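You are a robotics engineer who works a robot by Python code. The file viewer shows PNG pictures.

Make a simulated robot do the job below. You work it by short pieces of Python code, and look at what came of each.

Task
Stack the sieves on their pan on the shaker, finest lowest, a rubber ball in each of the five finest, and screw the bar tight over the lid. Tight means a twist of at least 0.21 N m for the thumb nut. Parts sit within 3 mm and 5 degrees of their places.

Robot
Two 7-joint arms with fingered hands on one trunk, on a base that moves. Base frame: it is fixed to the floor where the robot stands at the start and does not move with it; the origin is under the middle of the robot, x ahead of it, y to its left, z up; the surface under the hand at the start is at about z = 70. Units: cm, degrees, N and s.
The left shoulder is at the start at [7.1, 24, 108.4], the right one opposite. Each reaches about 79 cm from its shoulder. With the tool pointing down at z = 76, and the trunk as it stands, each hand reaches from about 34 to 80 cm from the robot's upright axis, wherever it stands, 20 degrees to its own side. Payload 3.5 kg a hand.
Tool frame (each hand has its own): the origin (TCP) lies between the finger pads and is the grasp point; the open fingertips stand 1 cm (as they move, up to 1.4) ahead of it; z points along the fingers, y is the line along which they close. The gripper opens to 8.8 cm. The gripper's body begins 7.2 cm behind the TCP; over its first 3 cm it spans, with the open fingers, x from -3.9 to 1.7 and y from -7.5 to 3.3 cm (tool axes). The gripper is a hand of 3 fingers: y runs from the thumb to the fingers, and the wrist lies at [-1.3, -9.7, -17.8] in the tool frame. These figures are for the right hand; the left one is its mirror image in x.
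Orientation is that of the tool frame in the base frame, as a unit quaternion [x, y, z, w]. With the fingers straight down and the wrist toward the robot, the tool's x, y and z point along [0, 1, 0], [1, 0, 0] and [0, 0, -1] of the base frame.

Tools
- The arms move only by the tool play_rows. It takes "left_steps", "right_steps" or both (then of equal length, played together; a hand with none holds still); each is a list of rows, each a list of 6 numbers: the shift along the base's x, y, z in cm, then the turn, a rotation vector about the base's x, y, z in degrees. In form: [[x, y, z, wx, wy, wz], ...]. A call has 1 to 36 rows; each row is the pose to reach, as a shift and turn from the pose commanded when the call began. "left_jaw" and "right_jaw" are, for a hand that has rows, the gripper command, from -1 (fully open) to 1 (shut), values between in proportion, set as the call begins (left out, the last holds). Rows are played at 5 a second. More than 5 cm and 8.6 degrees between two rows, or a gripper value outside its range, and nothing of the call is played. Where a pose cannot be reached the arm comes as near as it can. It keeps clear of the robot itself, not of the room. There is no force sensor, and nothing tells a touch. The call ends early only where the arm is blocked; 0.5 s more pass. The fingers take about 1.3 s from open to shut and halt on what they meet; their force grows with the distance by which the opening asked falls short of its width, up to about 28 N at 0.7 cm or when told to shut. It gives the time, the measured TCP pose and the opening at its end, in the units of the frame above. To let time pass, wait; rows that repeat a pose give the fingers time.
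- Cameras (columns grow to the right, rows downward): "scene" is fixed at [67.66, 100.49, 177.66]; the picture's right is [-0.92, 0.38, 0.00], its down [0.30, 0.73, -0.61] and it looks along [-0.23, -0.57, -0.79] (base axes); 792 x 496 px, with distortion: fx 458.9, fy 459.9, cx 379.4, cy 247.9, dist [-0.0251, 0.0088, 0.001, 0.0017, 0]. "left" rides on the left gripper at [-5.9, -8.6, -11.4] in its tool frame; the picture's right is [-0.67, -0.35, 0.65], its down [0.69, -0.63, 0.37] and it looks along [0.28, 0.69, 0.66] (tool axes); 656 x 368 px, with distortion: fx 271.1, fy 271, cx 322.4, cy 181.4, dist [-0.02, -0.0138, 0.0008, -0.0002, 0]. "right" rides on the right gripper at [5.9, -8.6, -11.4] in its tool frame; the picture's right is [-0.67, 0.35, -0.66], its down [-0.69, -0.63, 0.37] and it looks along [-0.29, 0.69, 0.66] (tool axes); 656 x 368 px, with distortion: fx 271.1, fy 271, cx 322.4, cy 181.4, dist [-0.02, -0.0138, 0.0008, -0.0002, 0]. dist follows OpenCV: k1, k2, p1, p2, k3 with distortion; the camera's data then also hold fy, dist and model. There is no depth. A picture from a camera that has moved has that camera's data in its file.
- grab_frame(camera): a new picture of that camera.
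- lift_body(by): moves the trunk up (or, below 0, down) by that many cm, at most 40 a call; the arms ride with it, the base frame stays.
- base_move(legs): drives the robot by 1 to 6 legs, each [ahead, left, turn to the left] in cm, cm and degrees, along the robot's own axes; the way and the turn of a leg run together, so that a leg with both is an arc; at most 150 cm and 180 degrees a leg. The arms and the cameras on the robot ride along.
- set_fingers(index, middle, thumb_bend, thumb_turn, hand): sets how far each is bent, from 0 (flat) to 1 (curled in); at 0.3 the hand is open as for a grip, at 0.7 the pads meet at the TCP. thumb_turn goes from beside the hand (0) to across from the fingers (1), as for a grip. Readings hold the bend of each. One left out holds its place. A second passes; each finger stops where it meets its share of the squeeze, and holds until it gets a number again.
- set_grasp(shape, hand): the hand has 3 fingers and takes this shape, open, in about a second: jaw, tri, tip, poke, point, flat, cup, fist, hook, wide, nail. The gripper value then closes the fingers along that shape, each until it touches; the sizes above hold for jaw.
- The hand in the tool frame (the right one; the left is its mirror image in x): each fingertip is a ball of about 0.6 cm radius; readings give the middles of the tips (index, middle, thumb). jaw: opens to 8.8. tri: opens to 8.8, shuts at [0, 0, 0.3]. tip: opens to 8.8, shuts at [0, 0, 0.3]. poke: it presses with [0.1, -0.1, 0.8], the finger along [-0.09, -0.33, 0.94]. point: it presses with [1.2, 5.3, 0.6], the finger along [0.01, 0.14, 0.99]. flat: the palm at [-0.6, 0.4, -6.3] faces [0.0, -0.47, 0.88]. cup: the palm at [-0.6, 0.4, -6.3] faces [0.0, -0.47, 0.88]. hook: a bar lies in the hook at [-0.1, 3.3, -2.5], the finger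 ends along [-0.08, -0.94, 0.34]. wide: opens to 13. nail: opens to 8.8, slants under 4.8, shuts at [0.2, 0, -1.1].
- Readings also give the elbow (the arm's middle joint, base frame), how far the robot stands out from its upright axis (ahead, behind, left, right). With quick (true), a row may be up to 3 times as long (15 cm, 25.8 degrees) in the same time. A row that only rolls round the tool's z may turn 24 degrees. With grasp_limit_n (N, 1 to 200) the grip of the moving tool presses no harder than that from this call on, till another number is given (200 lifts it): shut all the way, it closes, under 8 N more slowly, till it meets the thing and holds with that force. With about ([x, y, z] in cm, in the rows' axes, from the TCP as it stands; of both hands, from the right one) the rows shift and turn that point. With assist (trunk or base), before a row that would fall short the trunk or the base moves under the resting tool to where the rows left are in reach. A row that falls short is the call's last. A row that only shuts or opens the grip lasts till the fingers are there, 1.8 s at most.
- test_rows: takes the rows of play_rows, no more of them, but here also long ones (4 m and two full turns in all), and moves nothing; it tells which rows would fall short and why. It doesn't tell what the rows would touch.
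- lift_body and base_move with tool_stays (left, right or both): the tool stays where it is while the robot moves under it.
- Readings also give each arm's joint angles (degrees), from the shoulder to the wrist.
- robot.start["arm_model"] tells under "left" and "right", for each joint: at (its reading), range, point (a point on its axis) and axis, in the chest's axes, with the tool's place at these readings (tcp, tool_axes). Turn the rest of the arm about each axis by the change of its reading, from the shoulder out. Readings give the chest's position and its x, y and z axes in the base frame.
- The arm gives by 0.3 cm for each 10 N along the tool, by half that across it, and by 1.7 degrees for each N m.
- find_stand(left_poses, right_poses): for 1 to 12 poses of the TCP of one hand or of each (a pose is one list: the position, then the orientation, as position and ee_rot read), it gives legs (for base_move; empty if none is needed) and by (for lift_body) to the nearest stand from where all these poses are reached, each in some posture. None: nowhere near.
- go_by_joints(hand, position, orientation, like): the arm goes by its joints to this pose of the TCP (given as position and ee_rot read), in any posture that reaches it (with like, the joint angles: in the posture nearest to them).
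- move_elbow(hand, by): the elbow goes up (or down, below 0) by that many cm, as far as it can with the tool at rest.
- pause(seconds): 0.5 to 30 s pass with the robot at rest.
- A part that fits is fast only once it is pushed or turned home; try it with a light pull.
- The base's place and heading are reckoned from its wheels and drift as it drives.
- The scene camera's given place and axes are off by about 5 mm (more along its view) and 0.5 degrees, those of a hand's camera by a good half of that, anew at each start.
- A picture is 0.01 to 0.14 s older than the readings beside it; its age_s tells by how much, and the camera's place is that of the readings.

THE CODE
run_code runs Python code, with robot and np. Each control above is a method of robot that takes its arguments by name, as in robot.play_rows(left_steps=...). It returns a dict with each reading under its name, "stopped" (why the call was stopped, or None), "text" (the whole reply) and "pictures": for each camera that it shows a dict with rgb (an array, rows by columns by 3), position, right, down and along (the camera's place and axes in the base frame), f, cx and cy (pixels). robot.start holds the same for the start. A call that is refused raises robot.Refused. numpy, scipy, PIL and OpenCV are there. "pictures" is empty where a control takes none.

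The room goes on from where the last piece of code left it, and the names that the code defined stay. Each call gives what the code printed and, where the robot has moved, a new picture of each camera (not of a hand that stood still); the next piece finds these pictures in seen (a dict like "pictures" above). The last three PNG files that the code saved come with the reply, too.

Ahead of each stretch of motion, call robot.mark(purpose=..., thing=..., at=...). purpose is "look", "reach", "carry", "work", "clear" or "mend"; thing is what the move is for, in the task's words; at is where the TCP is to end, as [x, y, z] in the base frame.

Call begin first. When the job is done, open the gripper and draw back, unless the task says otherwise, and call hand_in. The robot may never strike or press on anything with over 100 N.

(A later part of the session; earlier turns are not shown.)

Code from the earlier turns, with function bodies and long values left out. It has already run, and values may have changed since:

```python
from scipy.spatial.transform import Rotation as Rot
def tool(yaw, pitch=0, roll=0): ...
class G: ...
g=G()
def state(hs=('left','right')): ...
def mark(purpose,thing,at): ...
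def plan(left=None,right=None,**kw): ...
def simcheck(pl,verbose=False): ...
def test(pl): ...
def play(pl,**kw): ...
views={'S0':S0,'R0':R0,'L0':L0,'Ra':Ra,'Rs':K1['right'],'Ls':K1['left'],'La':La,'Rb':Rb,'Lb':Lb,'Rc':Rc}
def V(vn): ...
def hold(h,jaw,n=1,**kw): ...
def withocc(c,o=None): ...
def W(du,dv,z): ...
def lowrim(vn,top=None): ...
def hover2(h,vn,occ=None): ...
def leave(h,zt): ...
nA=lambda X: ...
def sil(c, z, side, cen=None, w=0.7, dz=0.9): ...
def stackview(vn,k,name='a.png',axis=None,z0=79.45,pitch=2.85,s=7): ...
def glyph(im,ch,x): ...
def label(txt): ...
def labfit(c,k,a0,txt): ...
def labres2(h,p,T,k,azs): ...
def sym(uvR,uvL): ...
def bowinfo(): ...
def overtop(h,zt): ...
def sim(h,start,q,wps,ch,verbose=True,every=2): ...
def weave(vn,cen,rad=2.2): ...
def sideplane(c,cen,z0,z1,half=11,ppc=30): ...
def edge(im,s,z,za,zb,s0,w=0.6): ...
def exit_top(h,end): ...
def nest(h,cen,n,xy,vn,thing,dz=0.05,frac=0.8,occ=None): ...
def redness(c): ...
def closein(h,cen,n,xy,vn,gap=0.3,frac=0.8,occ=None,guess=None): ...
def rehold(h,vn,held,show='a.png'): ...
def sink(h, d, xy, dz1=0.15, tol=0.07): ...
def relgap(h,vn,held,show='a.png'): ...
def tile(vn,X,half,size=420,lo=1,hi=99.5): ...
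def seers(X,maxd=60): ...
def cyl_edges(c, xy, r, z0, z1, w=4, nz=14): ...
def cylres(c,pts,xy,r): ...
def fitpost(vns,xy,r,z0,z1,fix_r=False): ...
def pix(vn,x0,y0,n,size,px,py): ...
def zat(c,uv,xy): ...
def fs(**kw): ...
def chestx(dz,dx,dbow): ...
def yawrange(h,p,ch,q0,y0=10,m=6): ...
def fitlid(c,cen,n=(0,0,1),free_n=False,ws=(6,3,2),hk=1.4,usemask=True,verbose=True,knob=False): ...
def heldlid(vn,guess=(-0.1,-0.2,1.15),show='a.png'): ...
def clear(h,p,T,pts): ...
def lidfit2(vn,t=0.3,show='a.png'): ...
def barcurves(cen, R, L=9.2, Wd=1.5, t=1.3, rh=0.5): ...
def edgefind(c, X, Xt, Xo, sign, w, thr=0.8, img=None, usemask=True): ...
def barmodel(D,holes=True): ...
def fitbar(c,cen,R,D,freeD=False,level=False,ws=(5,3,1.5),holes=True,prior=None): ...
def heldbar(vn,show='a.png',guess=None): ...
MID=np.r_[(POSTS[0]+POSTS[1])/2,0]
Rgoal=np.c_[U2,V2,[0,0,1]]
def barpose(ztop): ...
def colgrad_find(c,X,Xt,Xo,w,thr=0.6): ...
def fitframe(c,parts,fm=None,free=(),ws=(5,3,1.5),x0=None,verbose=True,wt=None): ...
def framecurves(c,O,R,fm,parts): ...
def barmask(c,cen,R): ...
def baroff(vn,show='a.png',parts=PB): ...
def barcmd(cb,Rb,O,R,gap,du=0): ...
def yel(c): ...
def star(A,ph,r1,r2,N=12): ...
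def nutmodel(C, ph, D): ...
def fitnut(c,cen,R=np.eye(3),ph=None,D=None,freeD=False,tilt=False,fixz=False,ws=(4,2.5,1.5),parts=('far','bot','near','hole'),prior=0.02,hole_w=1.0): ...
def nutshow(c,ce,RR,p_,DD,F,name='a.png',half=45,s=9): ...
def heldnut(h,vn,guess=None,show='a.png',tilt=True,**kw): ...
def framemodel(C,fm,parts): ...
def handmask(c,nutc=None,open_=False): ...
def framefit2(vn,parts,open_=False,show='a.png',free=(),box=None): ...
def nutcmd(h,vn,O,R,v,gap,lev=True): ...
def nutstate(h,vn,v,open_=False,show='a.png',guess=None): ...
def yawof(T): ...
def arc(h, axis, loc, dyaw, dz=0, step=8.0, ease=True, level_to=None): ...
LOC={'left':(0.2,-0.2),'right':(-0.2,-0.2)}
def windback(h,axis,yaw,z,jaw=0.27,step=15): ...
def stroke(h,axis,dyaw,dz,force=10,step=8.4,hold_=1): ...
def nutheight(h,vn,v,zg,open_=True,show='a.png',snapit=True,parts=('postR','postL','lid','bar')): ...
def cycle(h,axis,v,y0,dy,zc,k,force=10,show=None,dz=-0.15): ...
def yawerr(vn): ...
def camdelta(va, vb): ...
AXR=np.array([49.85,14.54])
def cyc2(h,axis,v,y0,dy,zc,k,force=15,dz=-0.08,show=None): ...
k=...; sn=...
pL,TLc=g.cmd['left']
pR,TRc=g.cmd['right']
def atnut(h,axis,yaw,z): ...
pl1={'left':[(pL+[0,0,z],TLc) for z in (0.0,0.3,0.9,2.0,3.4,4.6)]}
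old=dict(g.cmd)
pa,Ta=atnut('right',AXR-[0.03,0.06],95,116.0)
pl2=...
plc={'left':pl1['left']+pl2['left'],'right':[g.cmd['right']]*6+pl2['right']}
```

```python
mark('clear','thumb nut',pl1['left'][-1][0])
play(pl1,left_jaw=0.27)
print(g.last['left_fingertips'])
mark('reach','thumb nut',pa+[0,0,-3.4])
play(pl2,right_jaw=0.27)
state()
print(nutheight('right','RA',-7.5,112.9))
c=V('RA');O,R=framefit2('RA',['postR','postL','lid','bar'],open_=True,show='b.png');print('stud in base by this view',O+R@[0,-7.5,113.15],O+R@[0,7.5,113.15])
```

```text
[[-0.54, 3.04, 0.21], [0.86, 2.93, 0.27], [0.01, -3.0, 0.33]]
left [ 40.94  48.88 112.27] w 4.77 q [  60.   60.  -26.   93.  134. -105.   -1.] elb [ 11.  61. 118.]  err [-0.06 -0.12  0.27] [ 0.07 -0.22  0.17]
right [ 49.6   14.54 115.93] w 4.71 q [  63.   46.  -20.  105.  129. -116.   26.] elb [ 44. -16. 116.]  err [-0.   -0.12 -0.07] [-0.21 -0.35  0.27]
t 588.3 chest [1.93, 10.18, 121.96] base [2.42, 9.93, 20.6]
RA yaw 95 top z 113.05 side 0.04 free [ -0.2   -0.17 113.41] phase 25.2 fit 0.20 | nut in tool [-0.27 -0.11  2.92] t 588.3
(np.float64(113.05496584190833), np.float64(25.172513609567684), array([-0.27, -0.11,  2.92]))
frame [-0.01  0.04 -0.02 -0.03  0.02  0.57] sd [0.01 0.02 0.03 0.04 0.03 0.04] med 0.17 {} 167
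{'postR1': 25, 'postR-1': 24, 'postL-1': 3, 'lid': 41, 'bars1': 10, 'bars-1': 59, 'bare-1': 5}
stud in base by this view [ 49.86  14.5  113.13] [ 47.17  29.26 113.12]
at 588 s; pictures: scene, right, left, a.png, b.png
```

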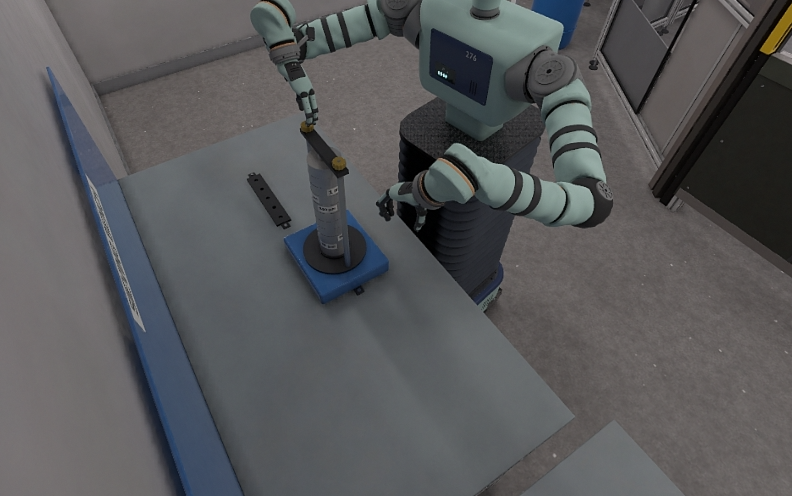

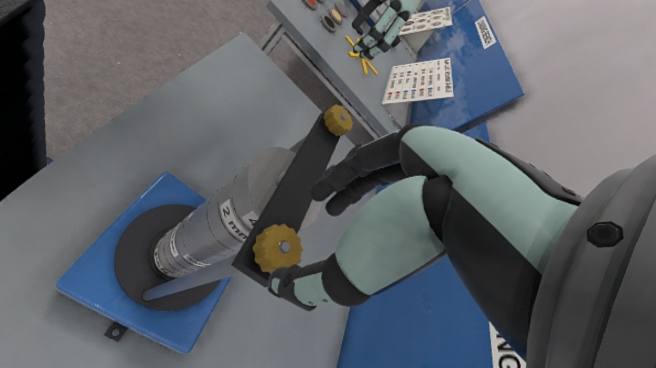

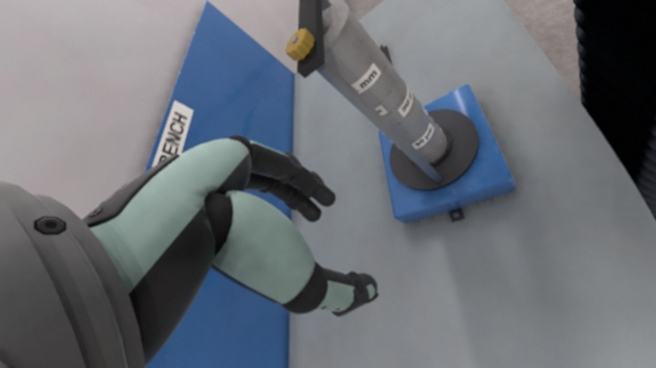

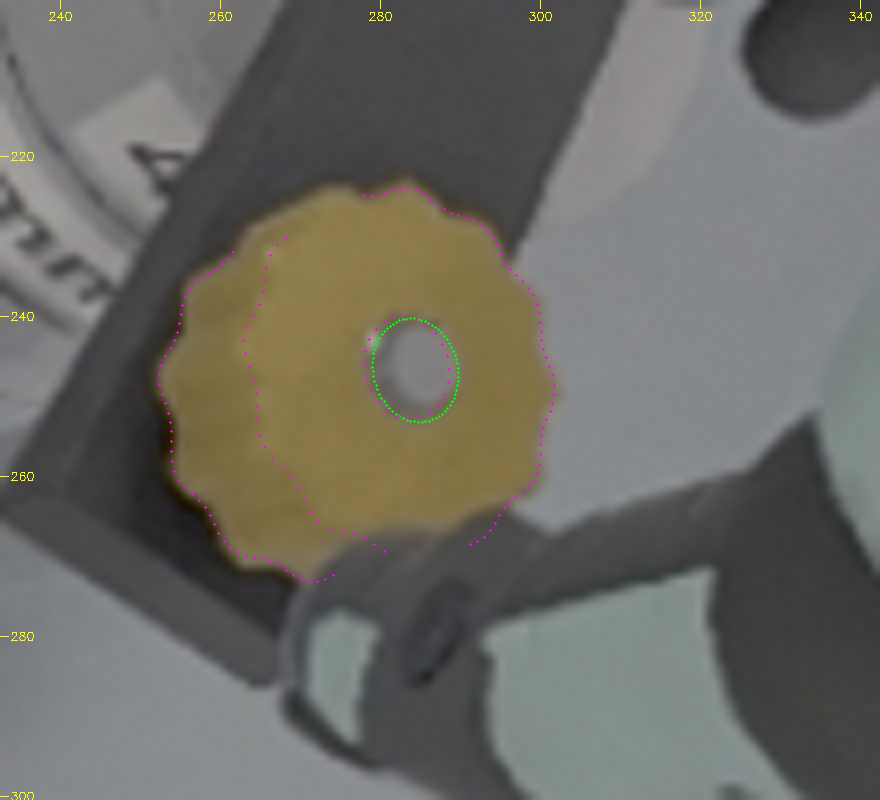

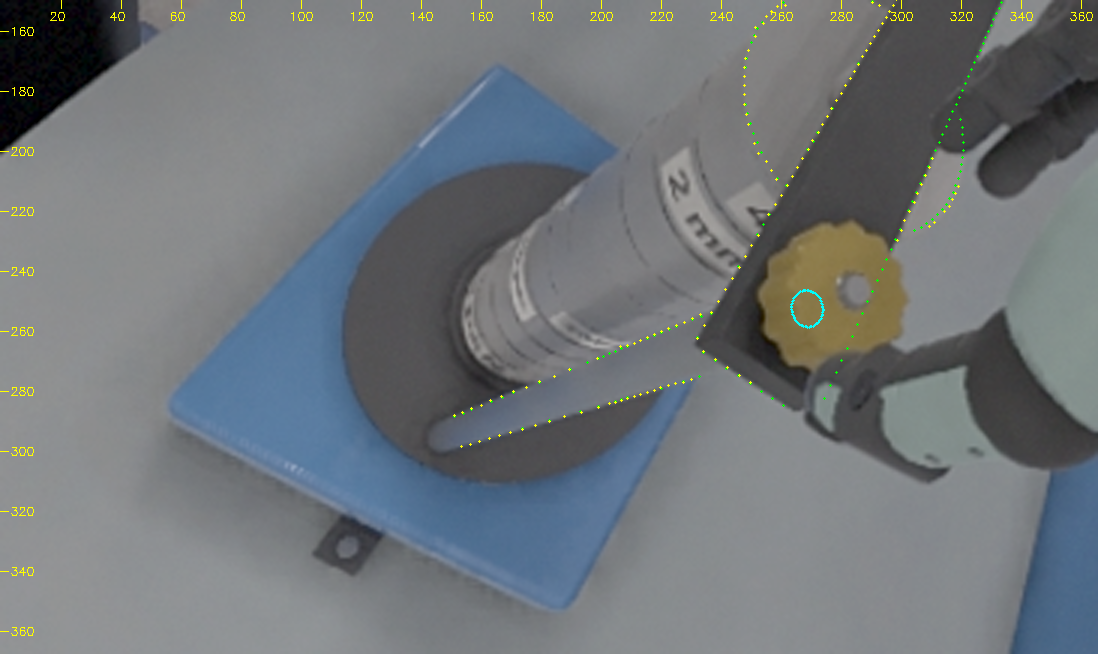

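```python
AXRr=np.array([49.85,14.53]);p1,T1=atnut('right',AXRr,95,112.55);p0,T0=g.cmd['right']
play({'right':[(p0+(p1-p0)*f,T1) for f in (0.25,0.65,0.92,1)]})
print(nutheight('right','RB',-7.5,112.9,show=None))
mark('work','thumb nut',p1)
hold('right',1,grasp_limit_n=200)
print(nutheight('right','RC',-7.5,112.9,open_=False,show=None));state(['right'])
play(arc('right',AXRr,LOC['right'],-25,step=6.5))
print(g.last['right_fingertips'],g.last['right_bend']);state(['right'])
print(nutheight('right','RD',-7.5,112.9,open_=False))
```

```text
RB yaw 95 top z 113.08 side 0.03 free [ -0.21  -0.19 113.37] phase 24.8 fit 0.27 | nut in tool [-0.14 -0.14 -0.45] t 589.6
(np.float64(113.07604040590707), np.float64(24.773026668762526), array([-0.14, -0.14, -0.45]))
right w 1.85 [[0.55, 1.25, 0.27], [-1.03, 1.27, 0.28], [0.1, -1.91, 0.21]] [0.64, 0.63, 0.57, 1.0] t 591.5
RC yaw 95 top z 113.09 side 0.05 free [ -0.15  -0.1  113.27] phase 24.5 fit 0.23 | nut in tool [-0.24 -0.17 -0.5 ] t 591.5
(np.float64(113.08728151501013), np.float64(24.51299972047491), array([-0.24, -0.17, -0.5 ]))
right [ 49.51  14.71 112.44] w 1.85 q [  58.   43.  -19.  106.  124. -116.   24.] elb [ 44. -16. 113.]  err [-0.12 -0.   -0.11] [-0.22 -0.24  0.16]
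t 591.5 chest [1.91, 10.29, 121.86] base [2.42, 9.93, 20.6]
[[0.8, 1.0, 0.28], [-1.02, 1.5, 0.3], [-0.65, -1.91, 0.11]] [0.66, 0.62, 0.6, 1.0]
right [ 49.5   14.74 112.43] w 1.58 q [  58.   47.  -22.  116.  109. -111.   49.] elb [ 43. -18. 114.]  err [-0.23 -0.05 -0.12] [0.   0.   0.66]
t 593.1 chest [1.91, 10.06, 121.79] base [2.41, 9.93, 20.6]
RD yaw 71 top z 113.00 side 0.01 free [ -0.17  -0.06 113.19] phase 24.5 fit 0.20 | nut in tool [-0.41 -0.15 -0.58] t 593.1
(np.float64(113.0010173410767), np.float64(24.47569102430061), array([-0.41, -0.15, -0.58]))
at 593 s; pictures: scene, right, a.png
```

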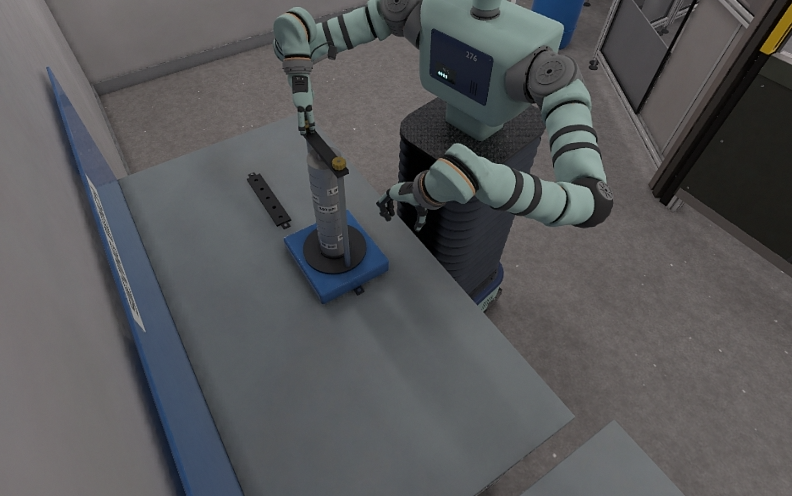

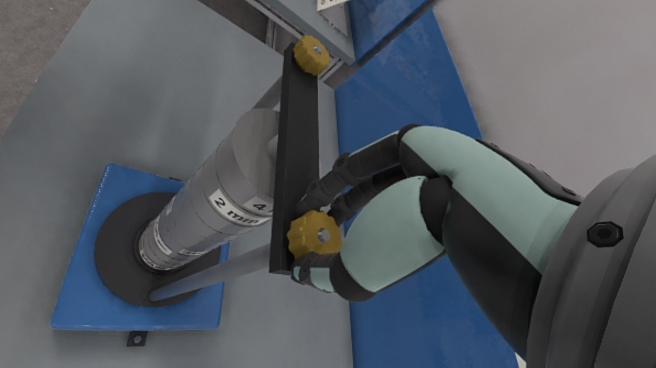

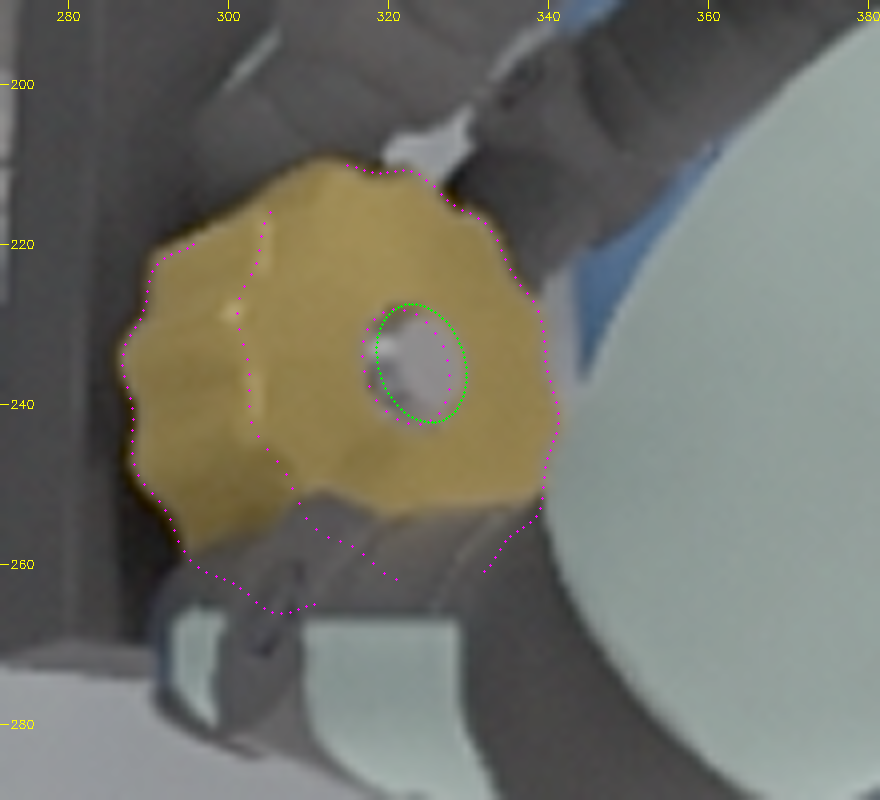

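```python
play(arc('right',AXRr,(-0.0,-0.2),-20,step=6.5))
print(g.last['right_fingertips'],g.last['right_bend']);state(['right'])
print(nutheight('right','RE',-7.5,112.9,open_=False))
```

```text
[[0.53, 1.19, 0.3], [-0.91, 1.33, 0.26], [-0.47, -1.88, 0.23]] [0.64, 0.65, 0.6, 1.0]
right [ 49.96  14.79 112.49] w 1.61 q [  62.   51.  -29.  120.  102. -114.   74.] elb [ 44. -18. 115.]  err [-0.02  0.11 -0.06] [-0.25 -0.03  0.85]
t 594.8 chest [1.93, 10.14, 121.66] base [2.42, 9.93, 20.6]
RE yaw 51 top z 113.00 side 0.02 free [ -0.24  -0.   113.25] phase 15.6 fit 0.25 | nut in tool [-0.02 -0.26 -0.57] t 594.8
(np.float64(113.0002079943883), np.float64(15.636846400917273), array([-0.02, -0.26, -0.57]))
at 595 s; pictures: scene, right, a.png
```

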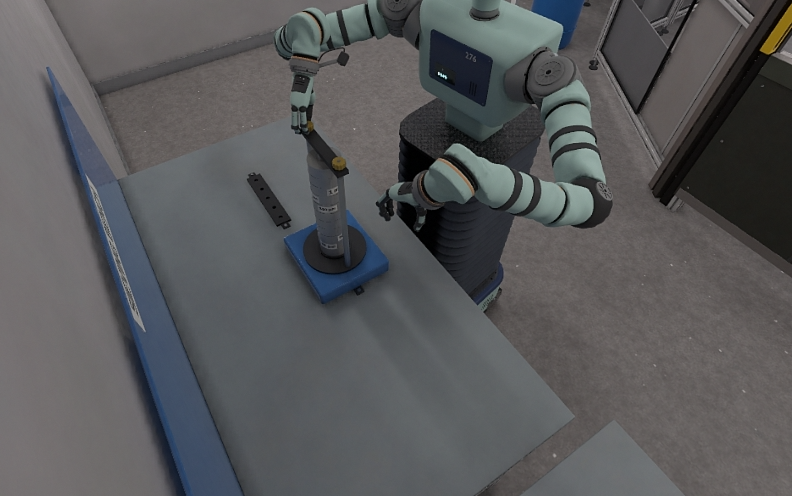

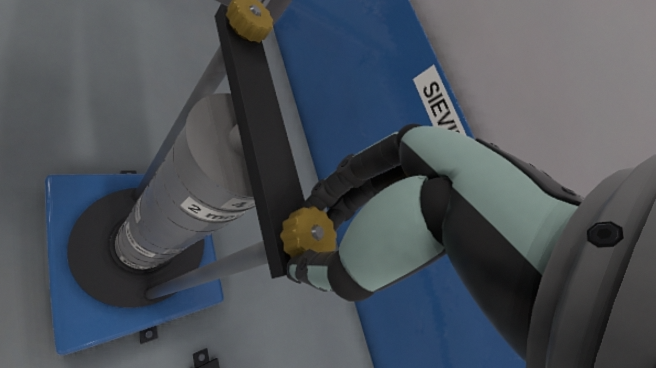

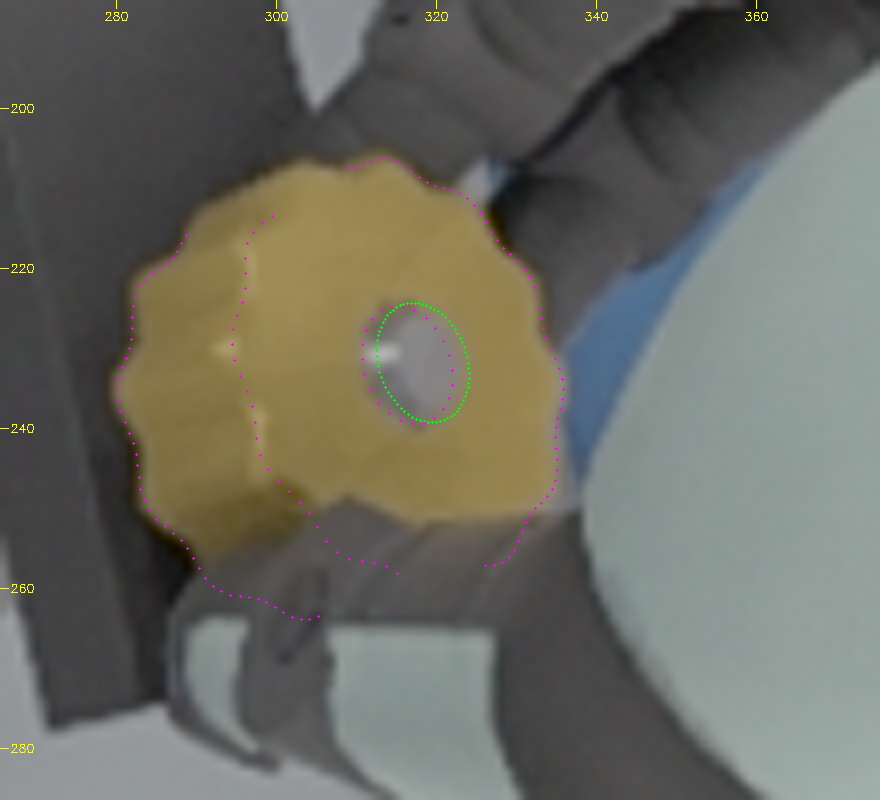

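```python
pl=arc('right',AXRr,(0.0,-0.2),-25,step=6.5);assert test(pl)
play(pl)
print(g.last['right_fingertips'],g.last['right_bend']);state(['right'])
print(nutheight('right','RF',-7.5,112.9,open_=False))
```

```text
[[0.52, 1.4, 0.35], [-0.96, 0.66, 0.06], [-0.41, -1.61, 0.09]] [0.63, 0.71, 0.6, 1.0]
right [ 50.39  14.02 112.46] w 1.45 q [  71.   54.  -42.  123.  101. -123.  110.] elb [ 45. -18. 120.]  err [ 0.36 -0.59 -0.09] [-0.06 -0.1   0.48]
t 596.5 chest [2.29, 9.92, 121.86] base [2.43, 9.91, 20.6]
RF yaw 25 top z 112.99 side 0.01 free [ -0.2    0.08 113.23] phase 13.0 fit 0.26 | nut in tool [ 0.68 -0.33 -0.63] t 596.5
(np.float64(112.98897891437056), np.float64(13.033756218728822), array([ 0.68, -0.33, -0.63]))
at 596 s; pictures: scene, right, left, a.png
```

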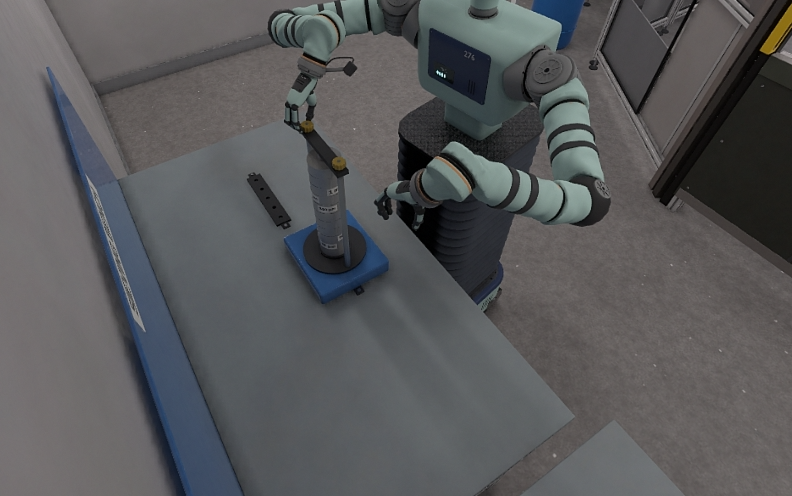

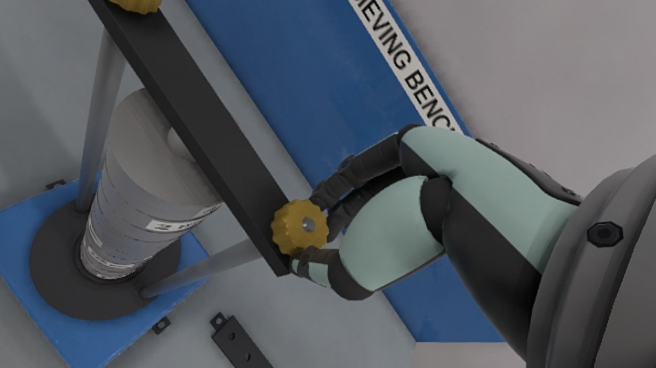

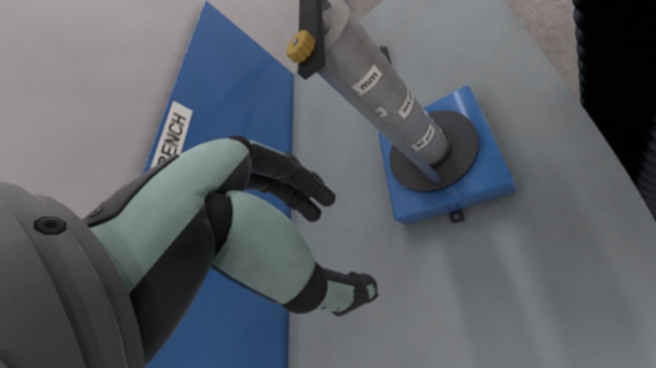

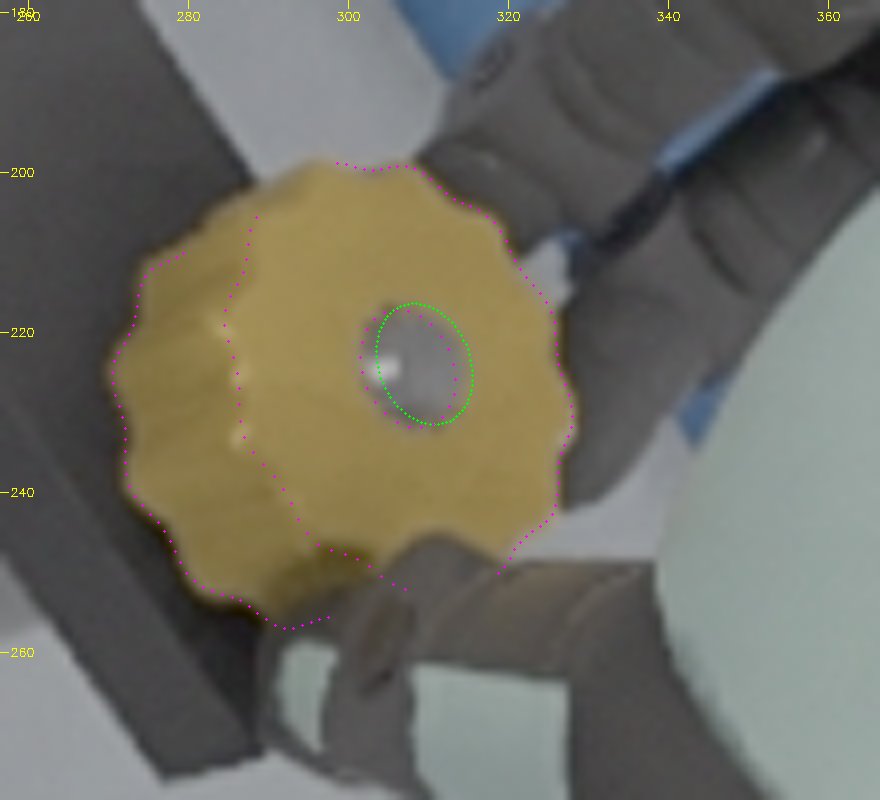

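```python
def trueerr(vn,open_):
    c=V(vn);cm=withocc(c,handmask(c,open_=open_));g.hid={};O,R,fm,F,x=fitframe(cm,['postR','postL','lid','bar'],ws=(4,2.5,1.5),verbose=False)
    p,T=c['tp'];pc,Tc=views[vn]['cmd'];pf=Rgoal@(R.T@(p-O))+np.r_[MID[:2],0];Tf=Rgoal@R.T@T
    e=np.degrees(Rot.from_matrix(Tf@Tc.T).as_rotvec());print(vn,'cmd yaw %.0f'%yawof(Tc),'pos err',pf-pc,'in tool',Tc.T@(pf-pc),'rot err',e,{k:len(f[0]) for k,f in F.items() if len(f[0])});return e
for vn,op in [('RA',1),('RB',1),('RC',0),('RD',0),('RE',0),('RF',0)]:trueerr(vn,op)
for vn in ['T27','T28','T29','T30','T31','T9','T10','T11']:trueerr(vn,0)
camdelta('RB','RC');camdelta('T29','T28');camdelta('T29','T30');camdelta('T29','T31')
```

```text
RA cmd yaw 95 pos err [-0.09 -0.12 -0.02] in tool [ 0.1  -0.11  0.02] rot err [-0.18 -0.33 -0.36] {'postR1': 25, 'postR-1': 24, 'postL-1': 3, 'lid': 41, 'bars1': 10, 'bars-1': 59, 'bare-1': 5}
RB cmd yaw 95 pos err [ 0.02 -0.14  0.07] in tool [-0.   -0.14 -0.07] rot err [-0.22 -0.23 -0.42] {'postR1': 26, 'postR-1': 28, 'postL-1': 3, 'lid': 33, 'bars1': 5, 'bars-1': 59, 'bare-1': 4}
RC cmd yaw 95 pos err [-0.08 -0.11  0.03] in tool [ 0.09 -0.11 -0.03] rot err [-0.22 -0.21 -0.34] {'postR1': 26, 'postR-1': 28, 'postL-1': 4, 'lid': 32, 'bars1': 11, 'bars-1': 58, 'bare-1': 3}
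RD cmd yaw 70 pos err [-0.26 -0.06 -0.13] in tool [ 0.23 -0.15  0.13] rot err [0.04 0.05 0.06] {'postR1': 27, 'postR-1': 30, 'postL1': 1, 'postL-1': 8, 'lid': 36, 'bars1': 30, 'bars-1': 60}
RE cmd yaw 50 pos err [-0.03 -0.03 -0.12] in tool [-0.   -0.04  0.12] rot err [-0.22 -0.06  0.39] {'postR1': 27, 'postR-1': 30, 'postL1': 2, 'postL-1': 31, 'lid': 41, 'bars1': 37, 'bare1': 1, 'bars-1': 58}
RF cmd yaw 25 pos err [ 0.35 -0.65 -0.19] in tool [-0.73  0.05  0.19] rot err [-0.02 -0.13 -0.14] {'postR1': 30, 'postR-1': 28, 'postL1': 8, 'postL-1': 30, 'lid': 33, 'bars1': 42, 'bars-1': 55}
T27 cmd yaw -107 pos err [-0.17 -0.03  0.22] in tool [-0.15  0.08 -0.22] rot err [-0.45 -0.12 -0.07] {'lid': 36, 'bars1': 19, 'bars-1': 41}
T28 cmd yaw -107 pos err [ 0.04 -0.07  0.28] in tool [ 0.05  0.06 -0.28] rot err [-0.5  -0.01 -0.33] {'lid': 39, 'bars1': 18, 'bars-1': 41}
T29 cmd yaw -107 pos err [-0.13 -0.08  0.28] in tool [-0.1   0.12 -0.28] rot err [-0.49 -0.05 -0.2 ] {'lid': 33, 'bars1': 19, 'bars-1': 40}
T30 cmd yaw -107 pos err [-0.08 -0.09  0.3 ] in tool [-0.05  0.11 -0.3 ] rot err [-0.23  0.17  0.04] {'lid': 33, 'bars1': 18, 'bars-1': 40}
T31 cmd yaw -107 pos err [-0.46 -0.52  0.2 ] in tool [-0.29  0.63 -0.2 ] rot err [-0.38 -0.06 -0.61] {'postL-1': 1, 'lid': 35, 'bars1': 17, 'bars-1': 39, 'bare-1': 2}
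T9 cmd yaw -104 pos err [-0.15  0.29  0.32] in tool [-0.22 -0.24 -0.32] rot err [-0.41  0.08 -0.3 ] {'postL1': 28, 'postL-1': 23, 'lid': 8, 'bare1': 6, 'bars-1': 7}
T10 cmd yaw -104 pos err [-0.15  0.2   0.25] in tool [-0.19 -0.16 -0.25] rot err [-0.37 -0.01 -0.17] {'postL1': 27, 'postL-1': 23, 'lid': 7, 'bare1': 7, 'bars-1': 8}
T11 cmd yaw -104 pos err [-0.24  0.1   0.18] in tool [-0.26 -0.04 -0.18] rot err [-0.53 -0.12 -0.37] {'postL1': 28, 'postL-1': 23, 'lid': 2, 'bare1': 6, 'bars-1': 7}
RB -> RC shift [-0.1   0.03 -0.06] turn [0.02 0.02 0.08] n 181 med 0.30
T29 -> T28 shift [ 0.09 -0.14  0.57] turn [ 0.12 -0.13 -0.07] n 212 med 0.71
T29 -> T30 shift [-0.03 -0.33  0.06] turn [0.06 0.03 0.23] n 179 med 1.62
T29 -> T31 shift [-1.45 -0.83  1.09] turn [ 0.35 -0.83 -0.14] n 194 med 1.27
at 596 s; pictures: none, as the robot has not moved
```

```python
mark('clear','thumb nut',g.cmd['right'][0]+[0,0,3.6])
hold('right',0.27)
print(nutheight('right','RG',-7.5,112.9,show=None));trueerr('RG',1);camdelta('RG','RF')
AXLr=np.array([47.24,29.25]);pa,Ta=atnut('right',AXLr,110,114.8);p0,T0=g.cmd['right']
pl=plan(right=[(p0+[0,0,3.8],T0),((p0+pa)/2*[1,1,0]+[0,0,117.3],tool(70)),(pa+[0,0,1.8],Ta),(pa,Ta)]);simcheck(pl);print(test(pl))
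print([np.round(b[0],1).tolist()+[round(yawof(b[1]))] for b in pl['right']])
```

```text
right w 4.78 [[0.5, 2.91, 0.36], [-0.91, 3.01, 0.34], [-0.02, -3.14, 0.22]] [0.48, 0.48, 0.5, 1.0] t 598.0
RG yaw 25 top z 112.99 side 0.01 free [ -0.18   0.08 113.2 ] phase 13.3 fit 0.26 | nut in tool [-0.   -0.28 -0.57] t 598.0
(np.float64(112.98876250387002), np.float64(13.257230988907098), array([-0.  , -0.28, -0.57]))
RG cmd yaw 25 pos err [ 0.02 -0.05 -0.14] in tool [-0.06 -0.01  0.14] rot err [-0.25  0.07 -0.4 ] {'postR1': 30, 'postR-1': 28, 'postL1': 11, 'postL-1': 30, 'lid': 35, 'bars1': 42, 'bars-1': 55}
RG -> RF shift [ 0.26 -0.52 -0.16] turn [ 0.11 -0.24 -0.3 ] n 92 med 0.36
right rows 15 post clr 1.9@9 zmin 109.5 err 0.0 margin 22 q [  74.   20.  -25.   82.  119. -120.   15.] elb [ 44.  -1. 116.]
True
[[50.0, 14.6, 113.5, 25], [50.0, 14.9, 115.4, 27], [49.8, 15.9, 116.5, 33], [49.5, 17.1, 116.7, 40], [49.3, 18.3, 116.8, 47], [49.0, 19.5, 117.0, 55], [48.8, 20.7, 117.1, 62], [48.5, 21.9, 117.2, 69], [48.2, 23.3, 117.2, 77], [48.0, 24.6, 117.0, 84], [47.7, 26.0, 116.9, 92], [47.4, 27.3, 116.8, 99], [47.1, 28.6, 116.4, 106], [47.0, 29.3, 115.5, 110], [47.0, 29.4, 114.8, 110]]
at 598 s; pictures: scene, right, left
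```

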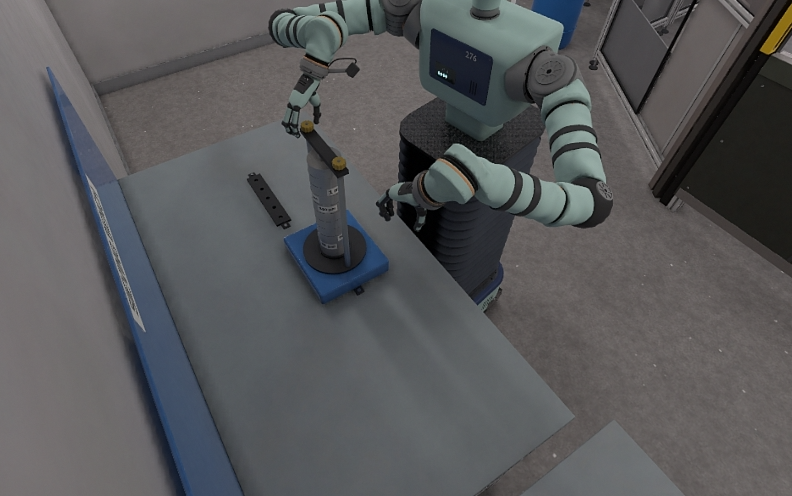

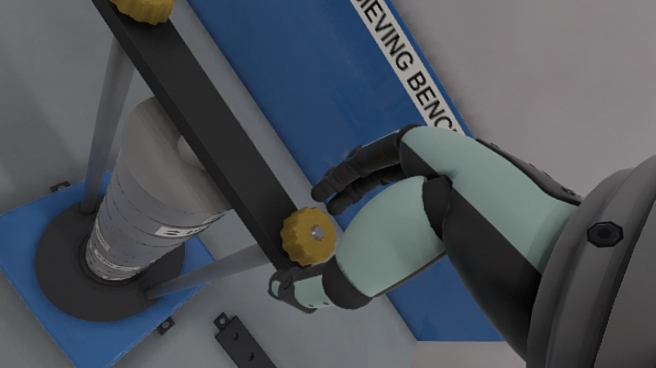

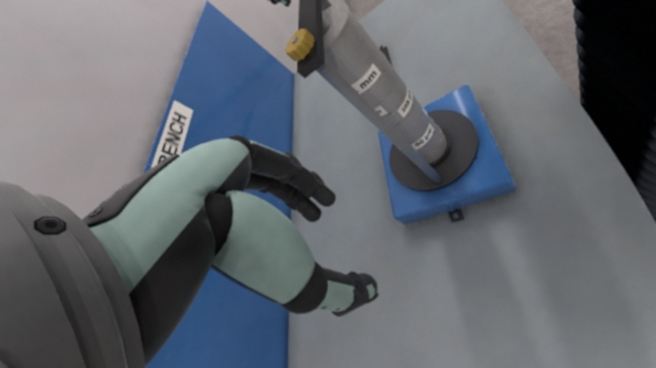

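```python
mark('reach','thumb nut',pa+[0,0,-2.25])
pl['right']=[(p0+[0,0,0.8],T0),(p0+[0,0,2.2],T0),(p0+[0,0,3.4],T0)]+[(np.r_[p[:2],max(p[2],116.4)],T) if i<5 else (p,T) for i,(p,T) in enumerate(pl['right'][1:])]
assert test(pl);play(pl)
print(nutheight('right','LA',7.5,112.9));trueerr('LA',1);state(['right'])
```

```text
LA yaw 110 top z 113.09 side 0.03 free [ -0.03  -0.01 113.12] phase 26.8 fit 0.24 | nut in tool [-0.   -0.44  1.55] t 601.9
(np.float64(113.0945754262434), np.float64(26.755846941346466), array([-0.  , -0.44,  1.55]))
LA cmd yaw 110 pos err [ 0.12  0.28 -0.16] in tool [-0.21  0.22  0.16] rot err [-0.31 -0.24 -0.6 ] {'postL-1': 16, 'lid': 26, 'bars1': 9, 'bars-1': 31}
right [ 47.03  29.54 114.86] w 4.78 q [  74.   19.  -24.   83.  119. -121.   17.] elb [ 44.  -1. 116.]  err [0.05 0.17 0.06] [-0.3  -0.29 -0.19]
t 601.9 chest [2.02, 10.24, 121.77] base [2.42, 9.93, 20.6]
at 602 s; pictures: scene, right, a.png
```

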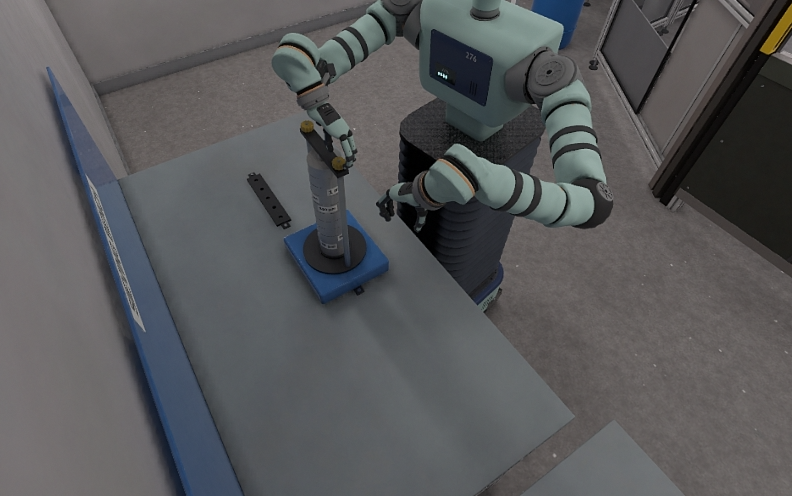

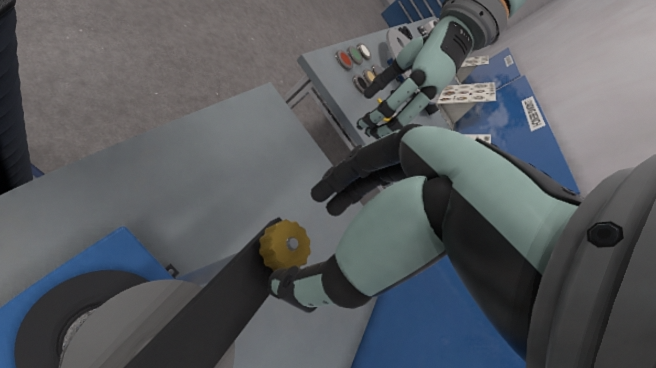

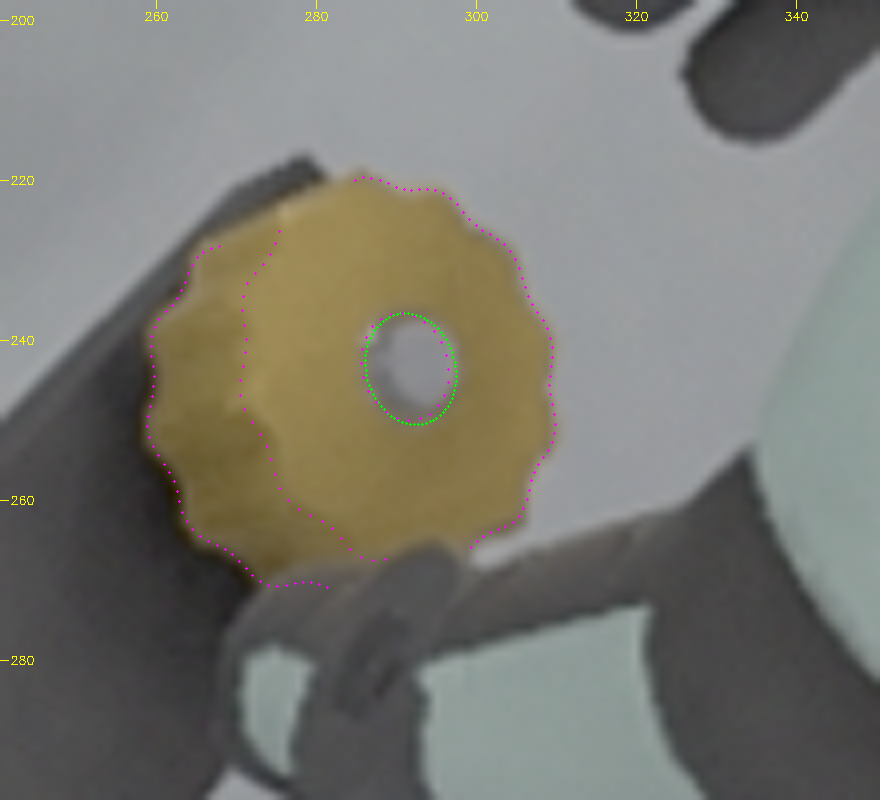

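```python
AXLr=AXLr+(Ta@np.array([0.06,-0.06,0]))[:2];p1,T1=atnut('right',AXLr,110,112.55);p0,T0=g.cmd['right']
play({'right':[(p0+(p1-p0)*f,T1) for f in (0.35,0.8,1)]})
print(nutheight('right','LB',7.5,112.9,show=None));trueerr('LB',1)
mark('work','thumb nut',p1)
pl=arc('right',AXLr,(-0.1,-0.2),-42,step=6.5);pl['right']=[(p1,T1)]+pl['right'];assert test(pl)
play(pl,right_jaw=1,grasp_limit_n=200)
print(g.last['right_fingertips'],g.last['right_bend']);state(['right'])
print(nutheight('right','LC',7.5,112.9,open_=False));trueerr('LC',0)
```

```text
LB yaw 110 top z 113.18 side 0.02 free [ -0.06  -0.08 113.29] phase 26.5 fit 0.19 | nut in tool [-0.07 -0.17 -0.67] t 603.6
(np.float64(113.18172013978054), np.float64(26.454725102206638), array([-0.07, -0.17, -0.67]))
LB cmd yaw 110 pos err [ 0.19  0.07 -0.04] in tool [-0.2  -0.    0.04] rot err [-0.38 -0.18 -0.18] {'postL-1': 14, 'lid': 26, 'bars1': 7, 'bars-1': 33}
[[0.81, 1.26, 0.31], [-0.99, 1.59, 0.33], [-0.61, -1.68, 0.17]] [0.65, 0.61, 0.6, 1.0]
right [ 46.78  29.43 112.55] w 1.52 q [  70.   23.  -32.  100.   94. -115.   58.] elb [ 44.  -4. 113.]  err [-0.41  0.03  0.  ] [-0.07  0.25  1.02]
t 606.9 chest [1.7, 10.39, 121.67] base [2.42, 9.93, 20.6]
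LC yaw 69 top z 113.00 side 0.02 free [ -0.08  -0.01 113.08] phase 23.3 fit 0.26 | nut in tool [-0.31 -0.1  -0.65] t 606.9
(np.float64(113.00414858475956), np.float64(23.346992543851425), array([-0.31, -0.1 , -0.65]))
LC cmd yaw 68 pos err [-0.18  0.03 -0.2 ] in tool [ 0.18 -0.04  0.2 ] rot err [-0.13  0.29  0.58] {'postL1': 28, 'postL-1': 29, 'lid': 13, 'bars1': 11, 'bare1': 1, 'bars-1': 20}
at 607 s; pictures: scene, right, a.png
```

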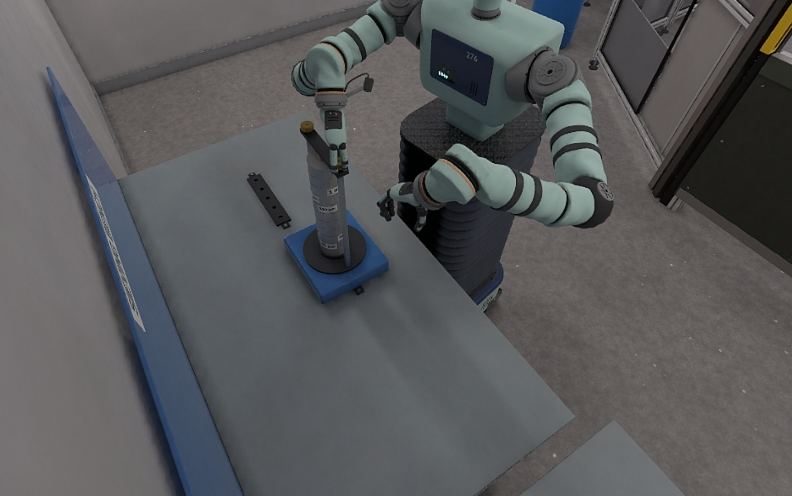

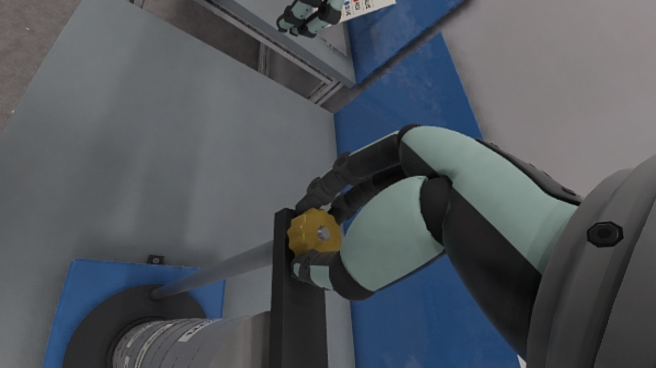

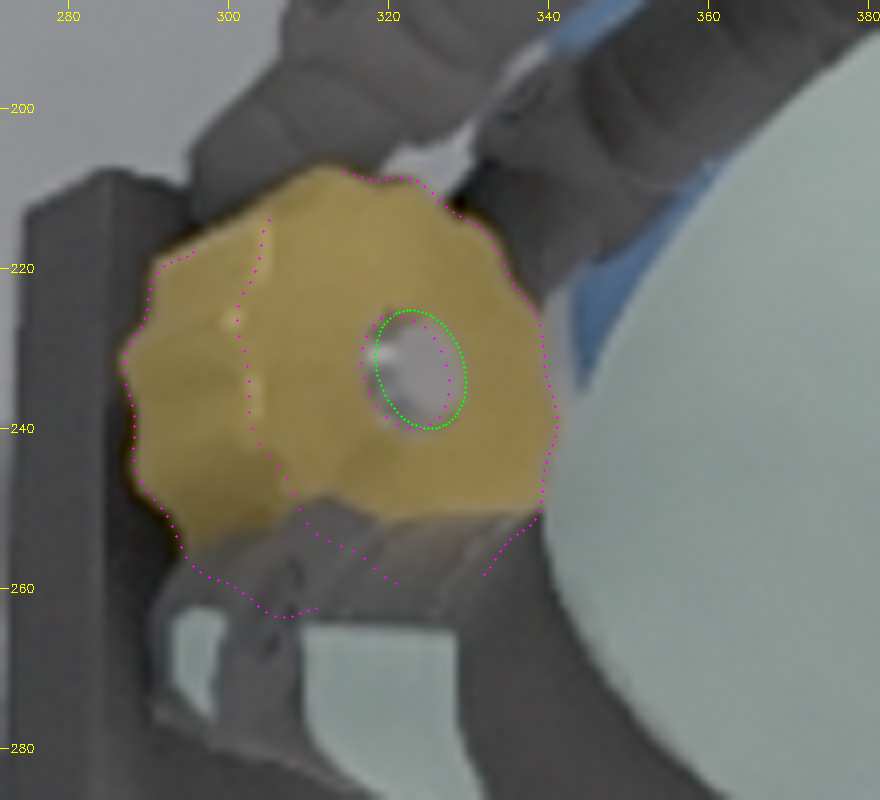

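```python
pl=arc('right',AXLr,(-0.03,-0.2),-15,step=6.5);assert test(pl)
play(pl)
print(g.last['right_fingertips'],g.last['right_bend']);state(['right'])
print(nutheight('right','LD',7.5,112.9,open_=False));trueerr('LD',0)
```

```text
[[0.42, 0.43, 0.18], [-1.02, 1.1, 0.22], [1.3, 1.12, -1.09]] [0.72, 0.67, 0.8, 0.94]
right [ 46.98  30.39 112.39] w 1.22 q [  72.   24.  -36.  102.   90. -120.   78.] elb [ 44.  -3. 115.]  err [-0.32  1.04 -0.16] [-0.4   0.25  1.  ]
t 608.4 chest [1.86, 11.09, 121.8] base [2.42, 9.96, 20.6]
LD yaw 54 top z 112.99 side 0.03 free [ -0.05   0.03 113.03] phase 9.5 fit 0.16 | nut in tool [-0.81 -0.87 -0.76] t 608.4
(np.float64(112.9863351489018), np.float64(9.460861697112705), array([-0.81, -0.87, -0.76]))
LD cmd yaw 53 pos err [-0.18  1.05 -0.33] in tool [0.77 0.73 0.33] rot err [-0.38  0.28  0.58] {'postL1': 29, 'postL-1': 30, 'lid': 8, 'bars1': 11, 'bare1': 4, 'bars-1': 16}
at 609 s; pictures: scene, right, left, a.png
```

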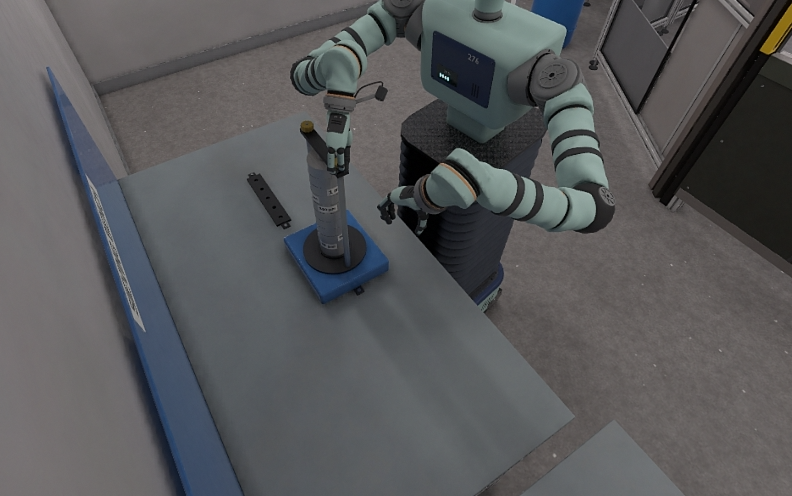

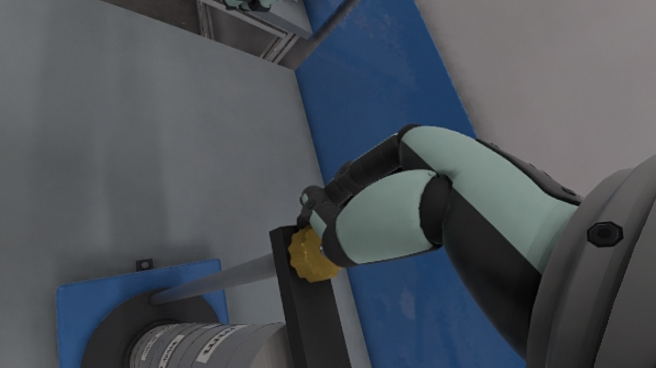

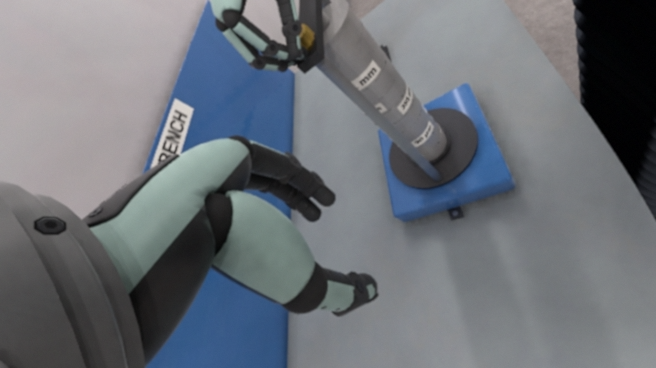

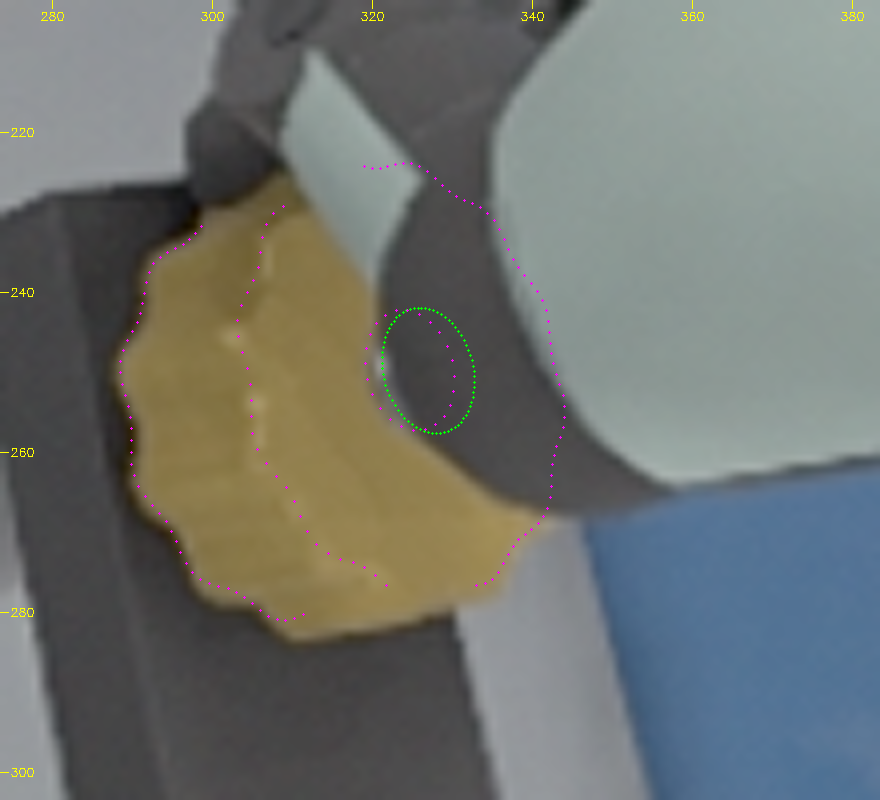

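```python
p0,T0=g.cmd['right'];mark('clear','thumb nut',p0+[0,0,4.5])
play({'right':[(p0+[0,0,z],T0) for z in (0.3,1.0,2.0,3.2)]},grasp_limit_n=3)
print(g.last['right_fingertips'],g.last['right_bend'])
play({'right':[(p0+[0,0,z],T0) for z in (3.8,4.3,4.5)]},right_jaw=0.0,grasp_limit_n=200)
print(g.last['right_fingertips'],g.last['right_bend']);state(['right'])
print(nutheight('right','LE',7.5,112.9));trueerr('LE',1)
```

```text
[[0.48, 0.25, 0.3], [-1.01, 0.58, 0.27], [0.12, -0.71, 0.18]] [0.7, 0.7, 0.68, 1.0]
[[0.52, 3.83, 0.34], [-0.95, 3.87, 0.3], [0.0, -3.95, 0.21]] [0.41, 0.41, 0.4, 0.99]
right [ 47.35  29.24 117.13] w 6.62 q [  79.   26.  -36.  100.   98. -123.   81.] elb [ 45.  -3. 119.]  err [ 0.05 -0.11  0.08] [-0.4  -0.11  0.38]
t 611.1 chest [1.99, 10.2, 121.83] base [2.42, 9.93, 20.6]
LE yaw 53 top z 112.99 side 0.01 free [ -0.13  -0.01 113.19] phase 11.3 fit 0.20 | nut in tool [ 0.14 -0.13  3.85] t 611.1
(np.float64(112.98993842784493), np.float64(11.340397019529762), array([ 0.14, -0.13,  3.85]))
LE cmd yaw 53 pos err [ 0.15 -0.08 -0.21] in tool [-0.17  0.03  0.21] rot err [-0.36 -0.03 -0.02] {'postL1': 27, 'postL-1': 27, 'lid': 22, 'bars1': 8, 'bare1': 3, 'bars-1': 27}
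at 611 s; pictures: scene, right, left, a.png
```

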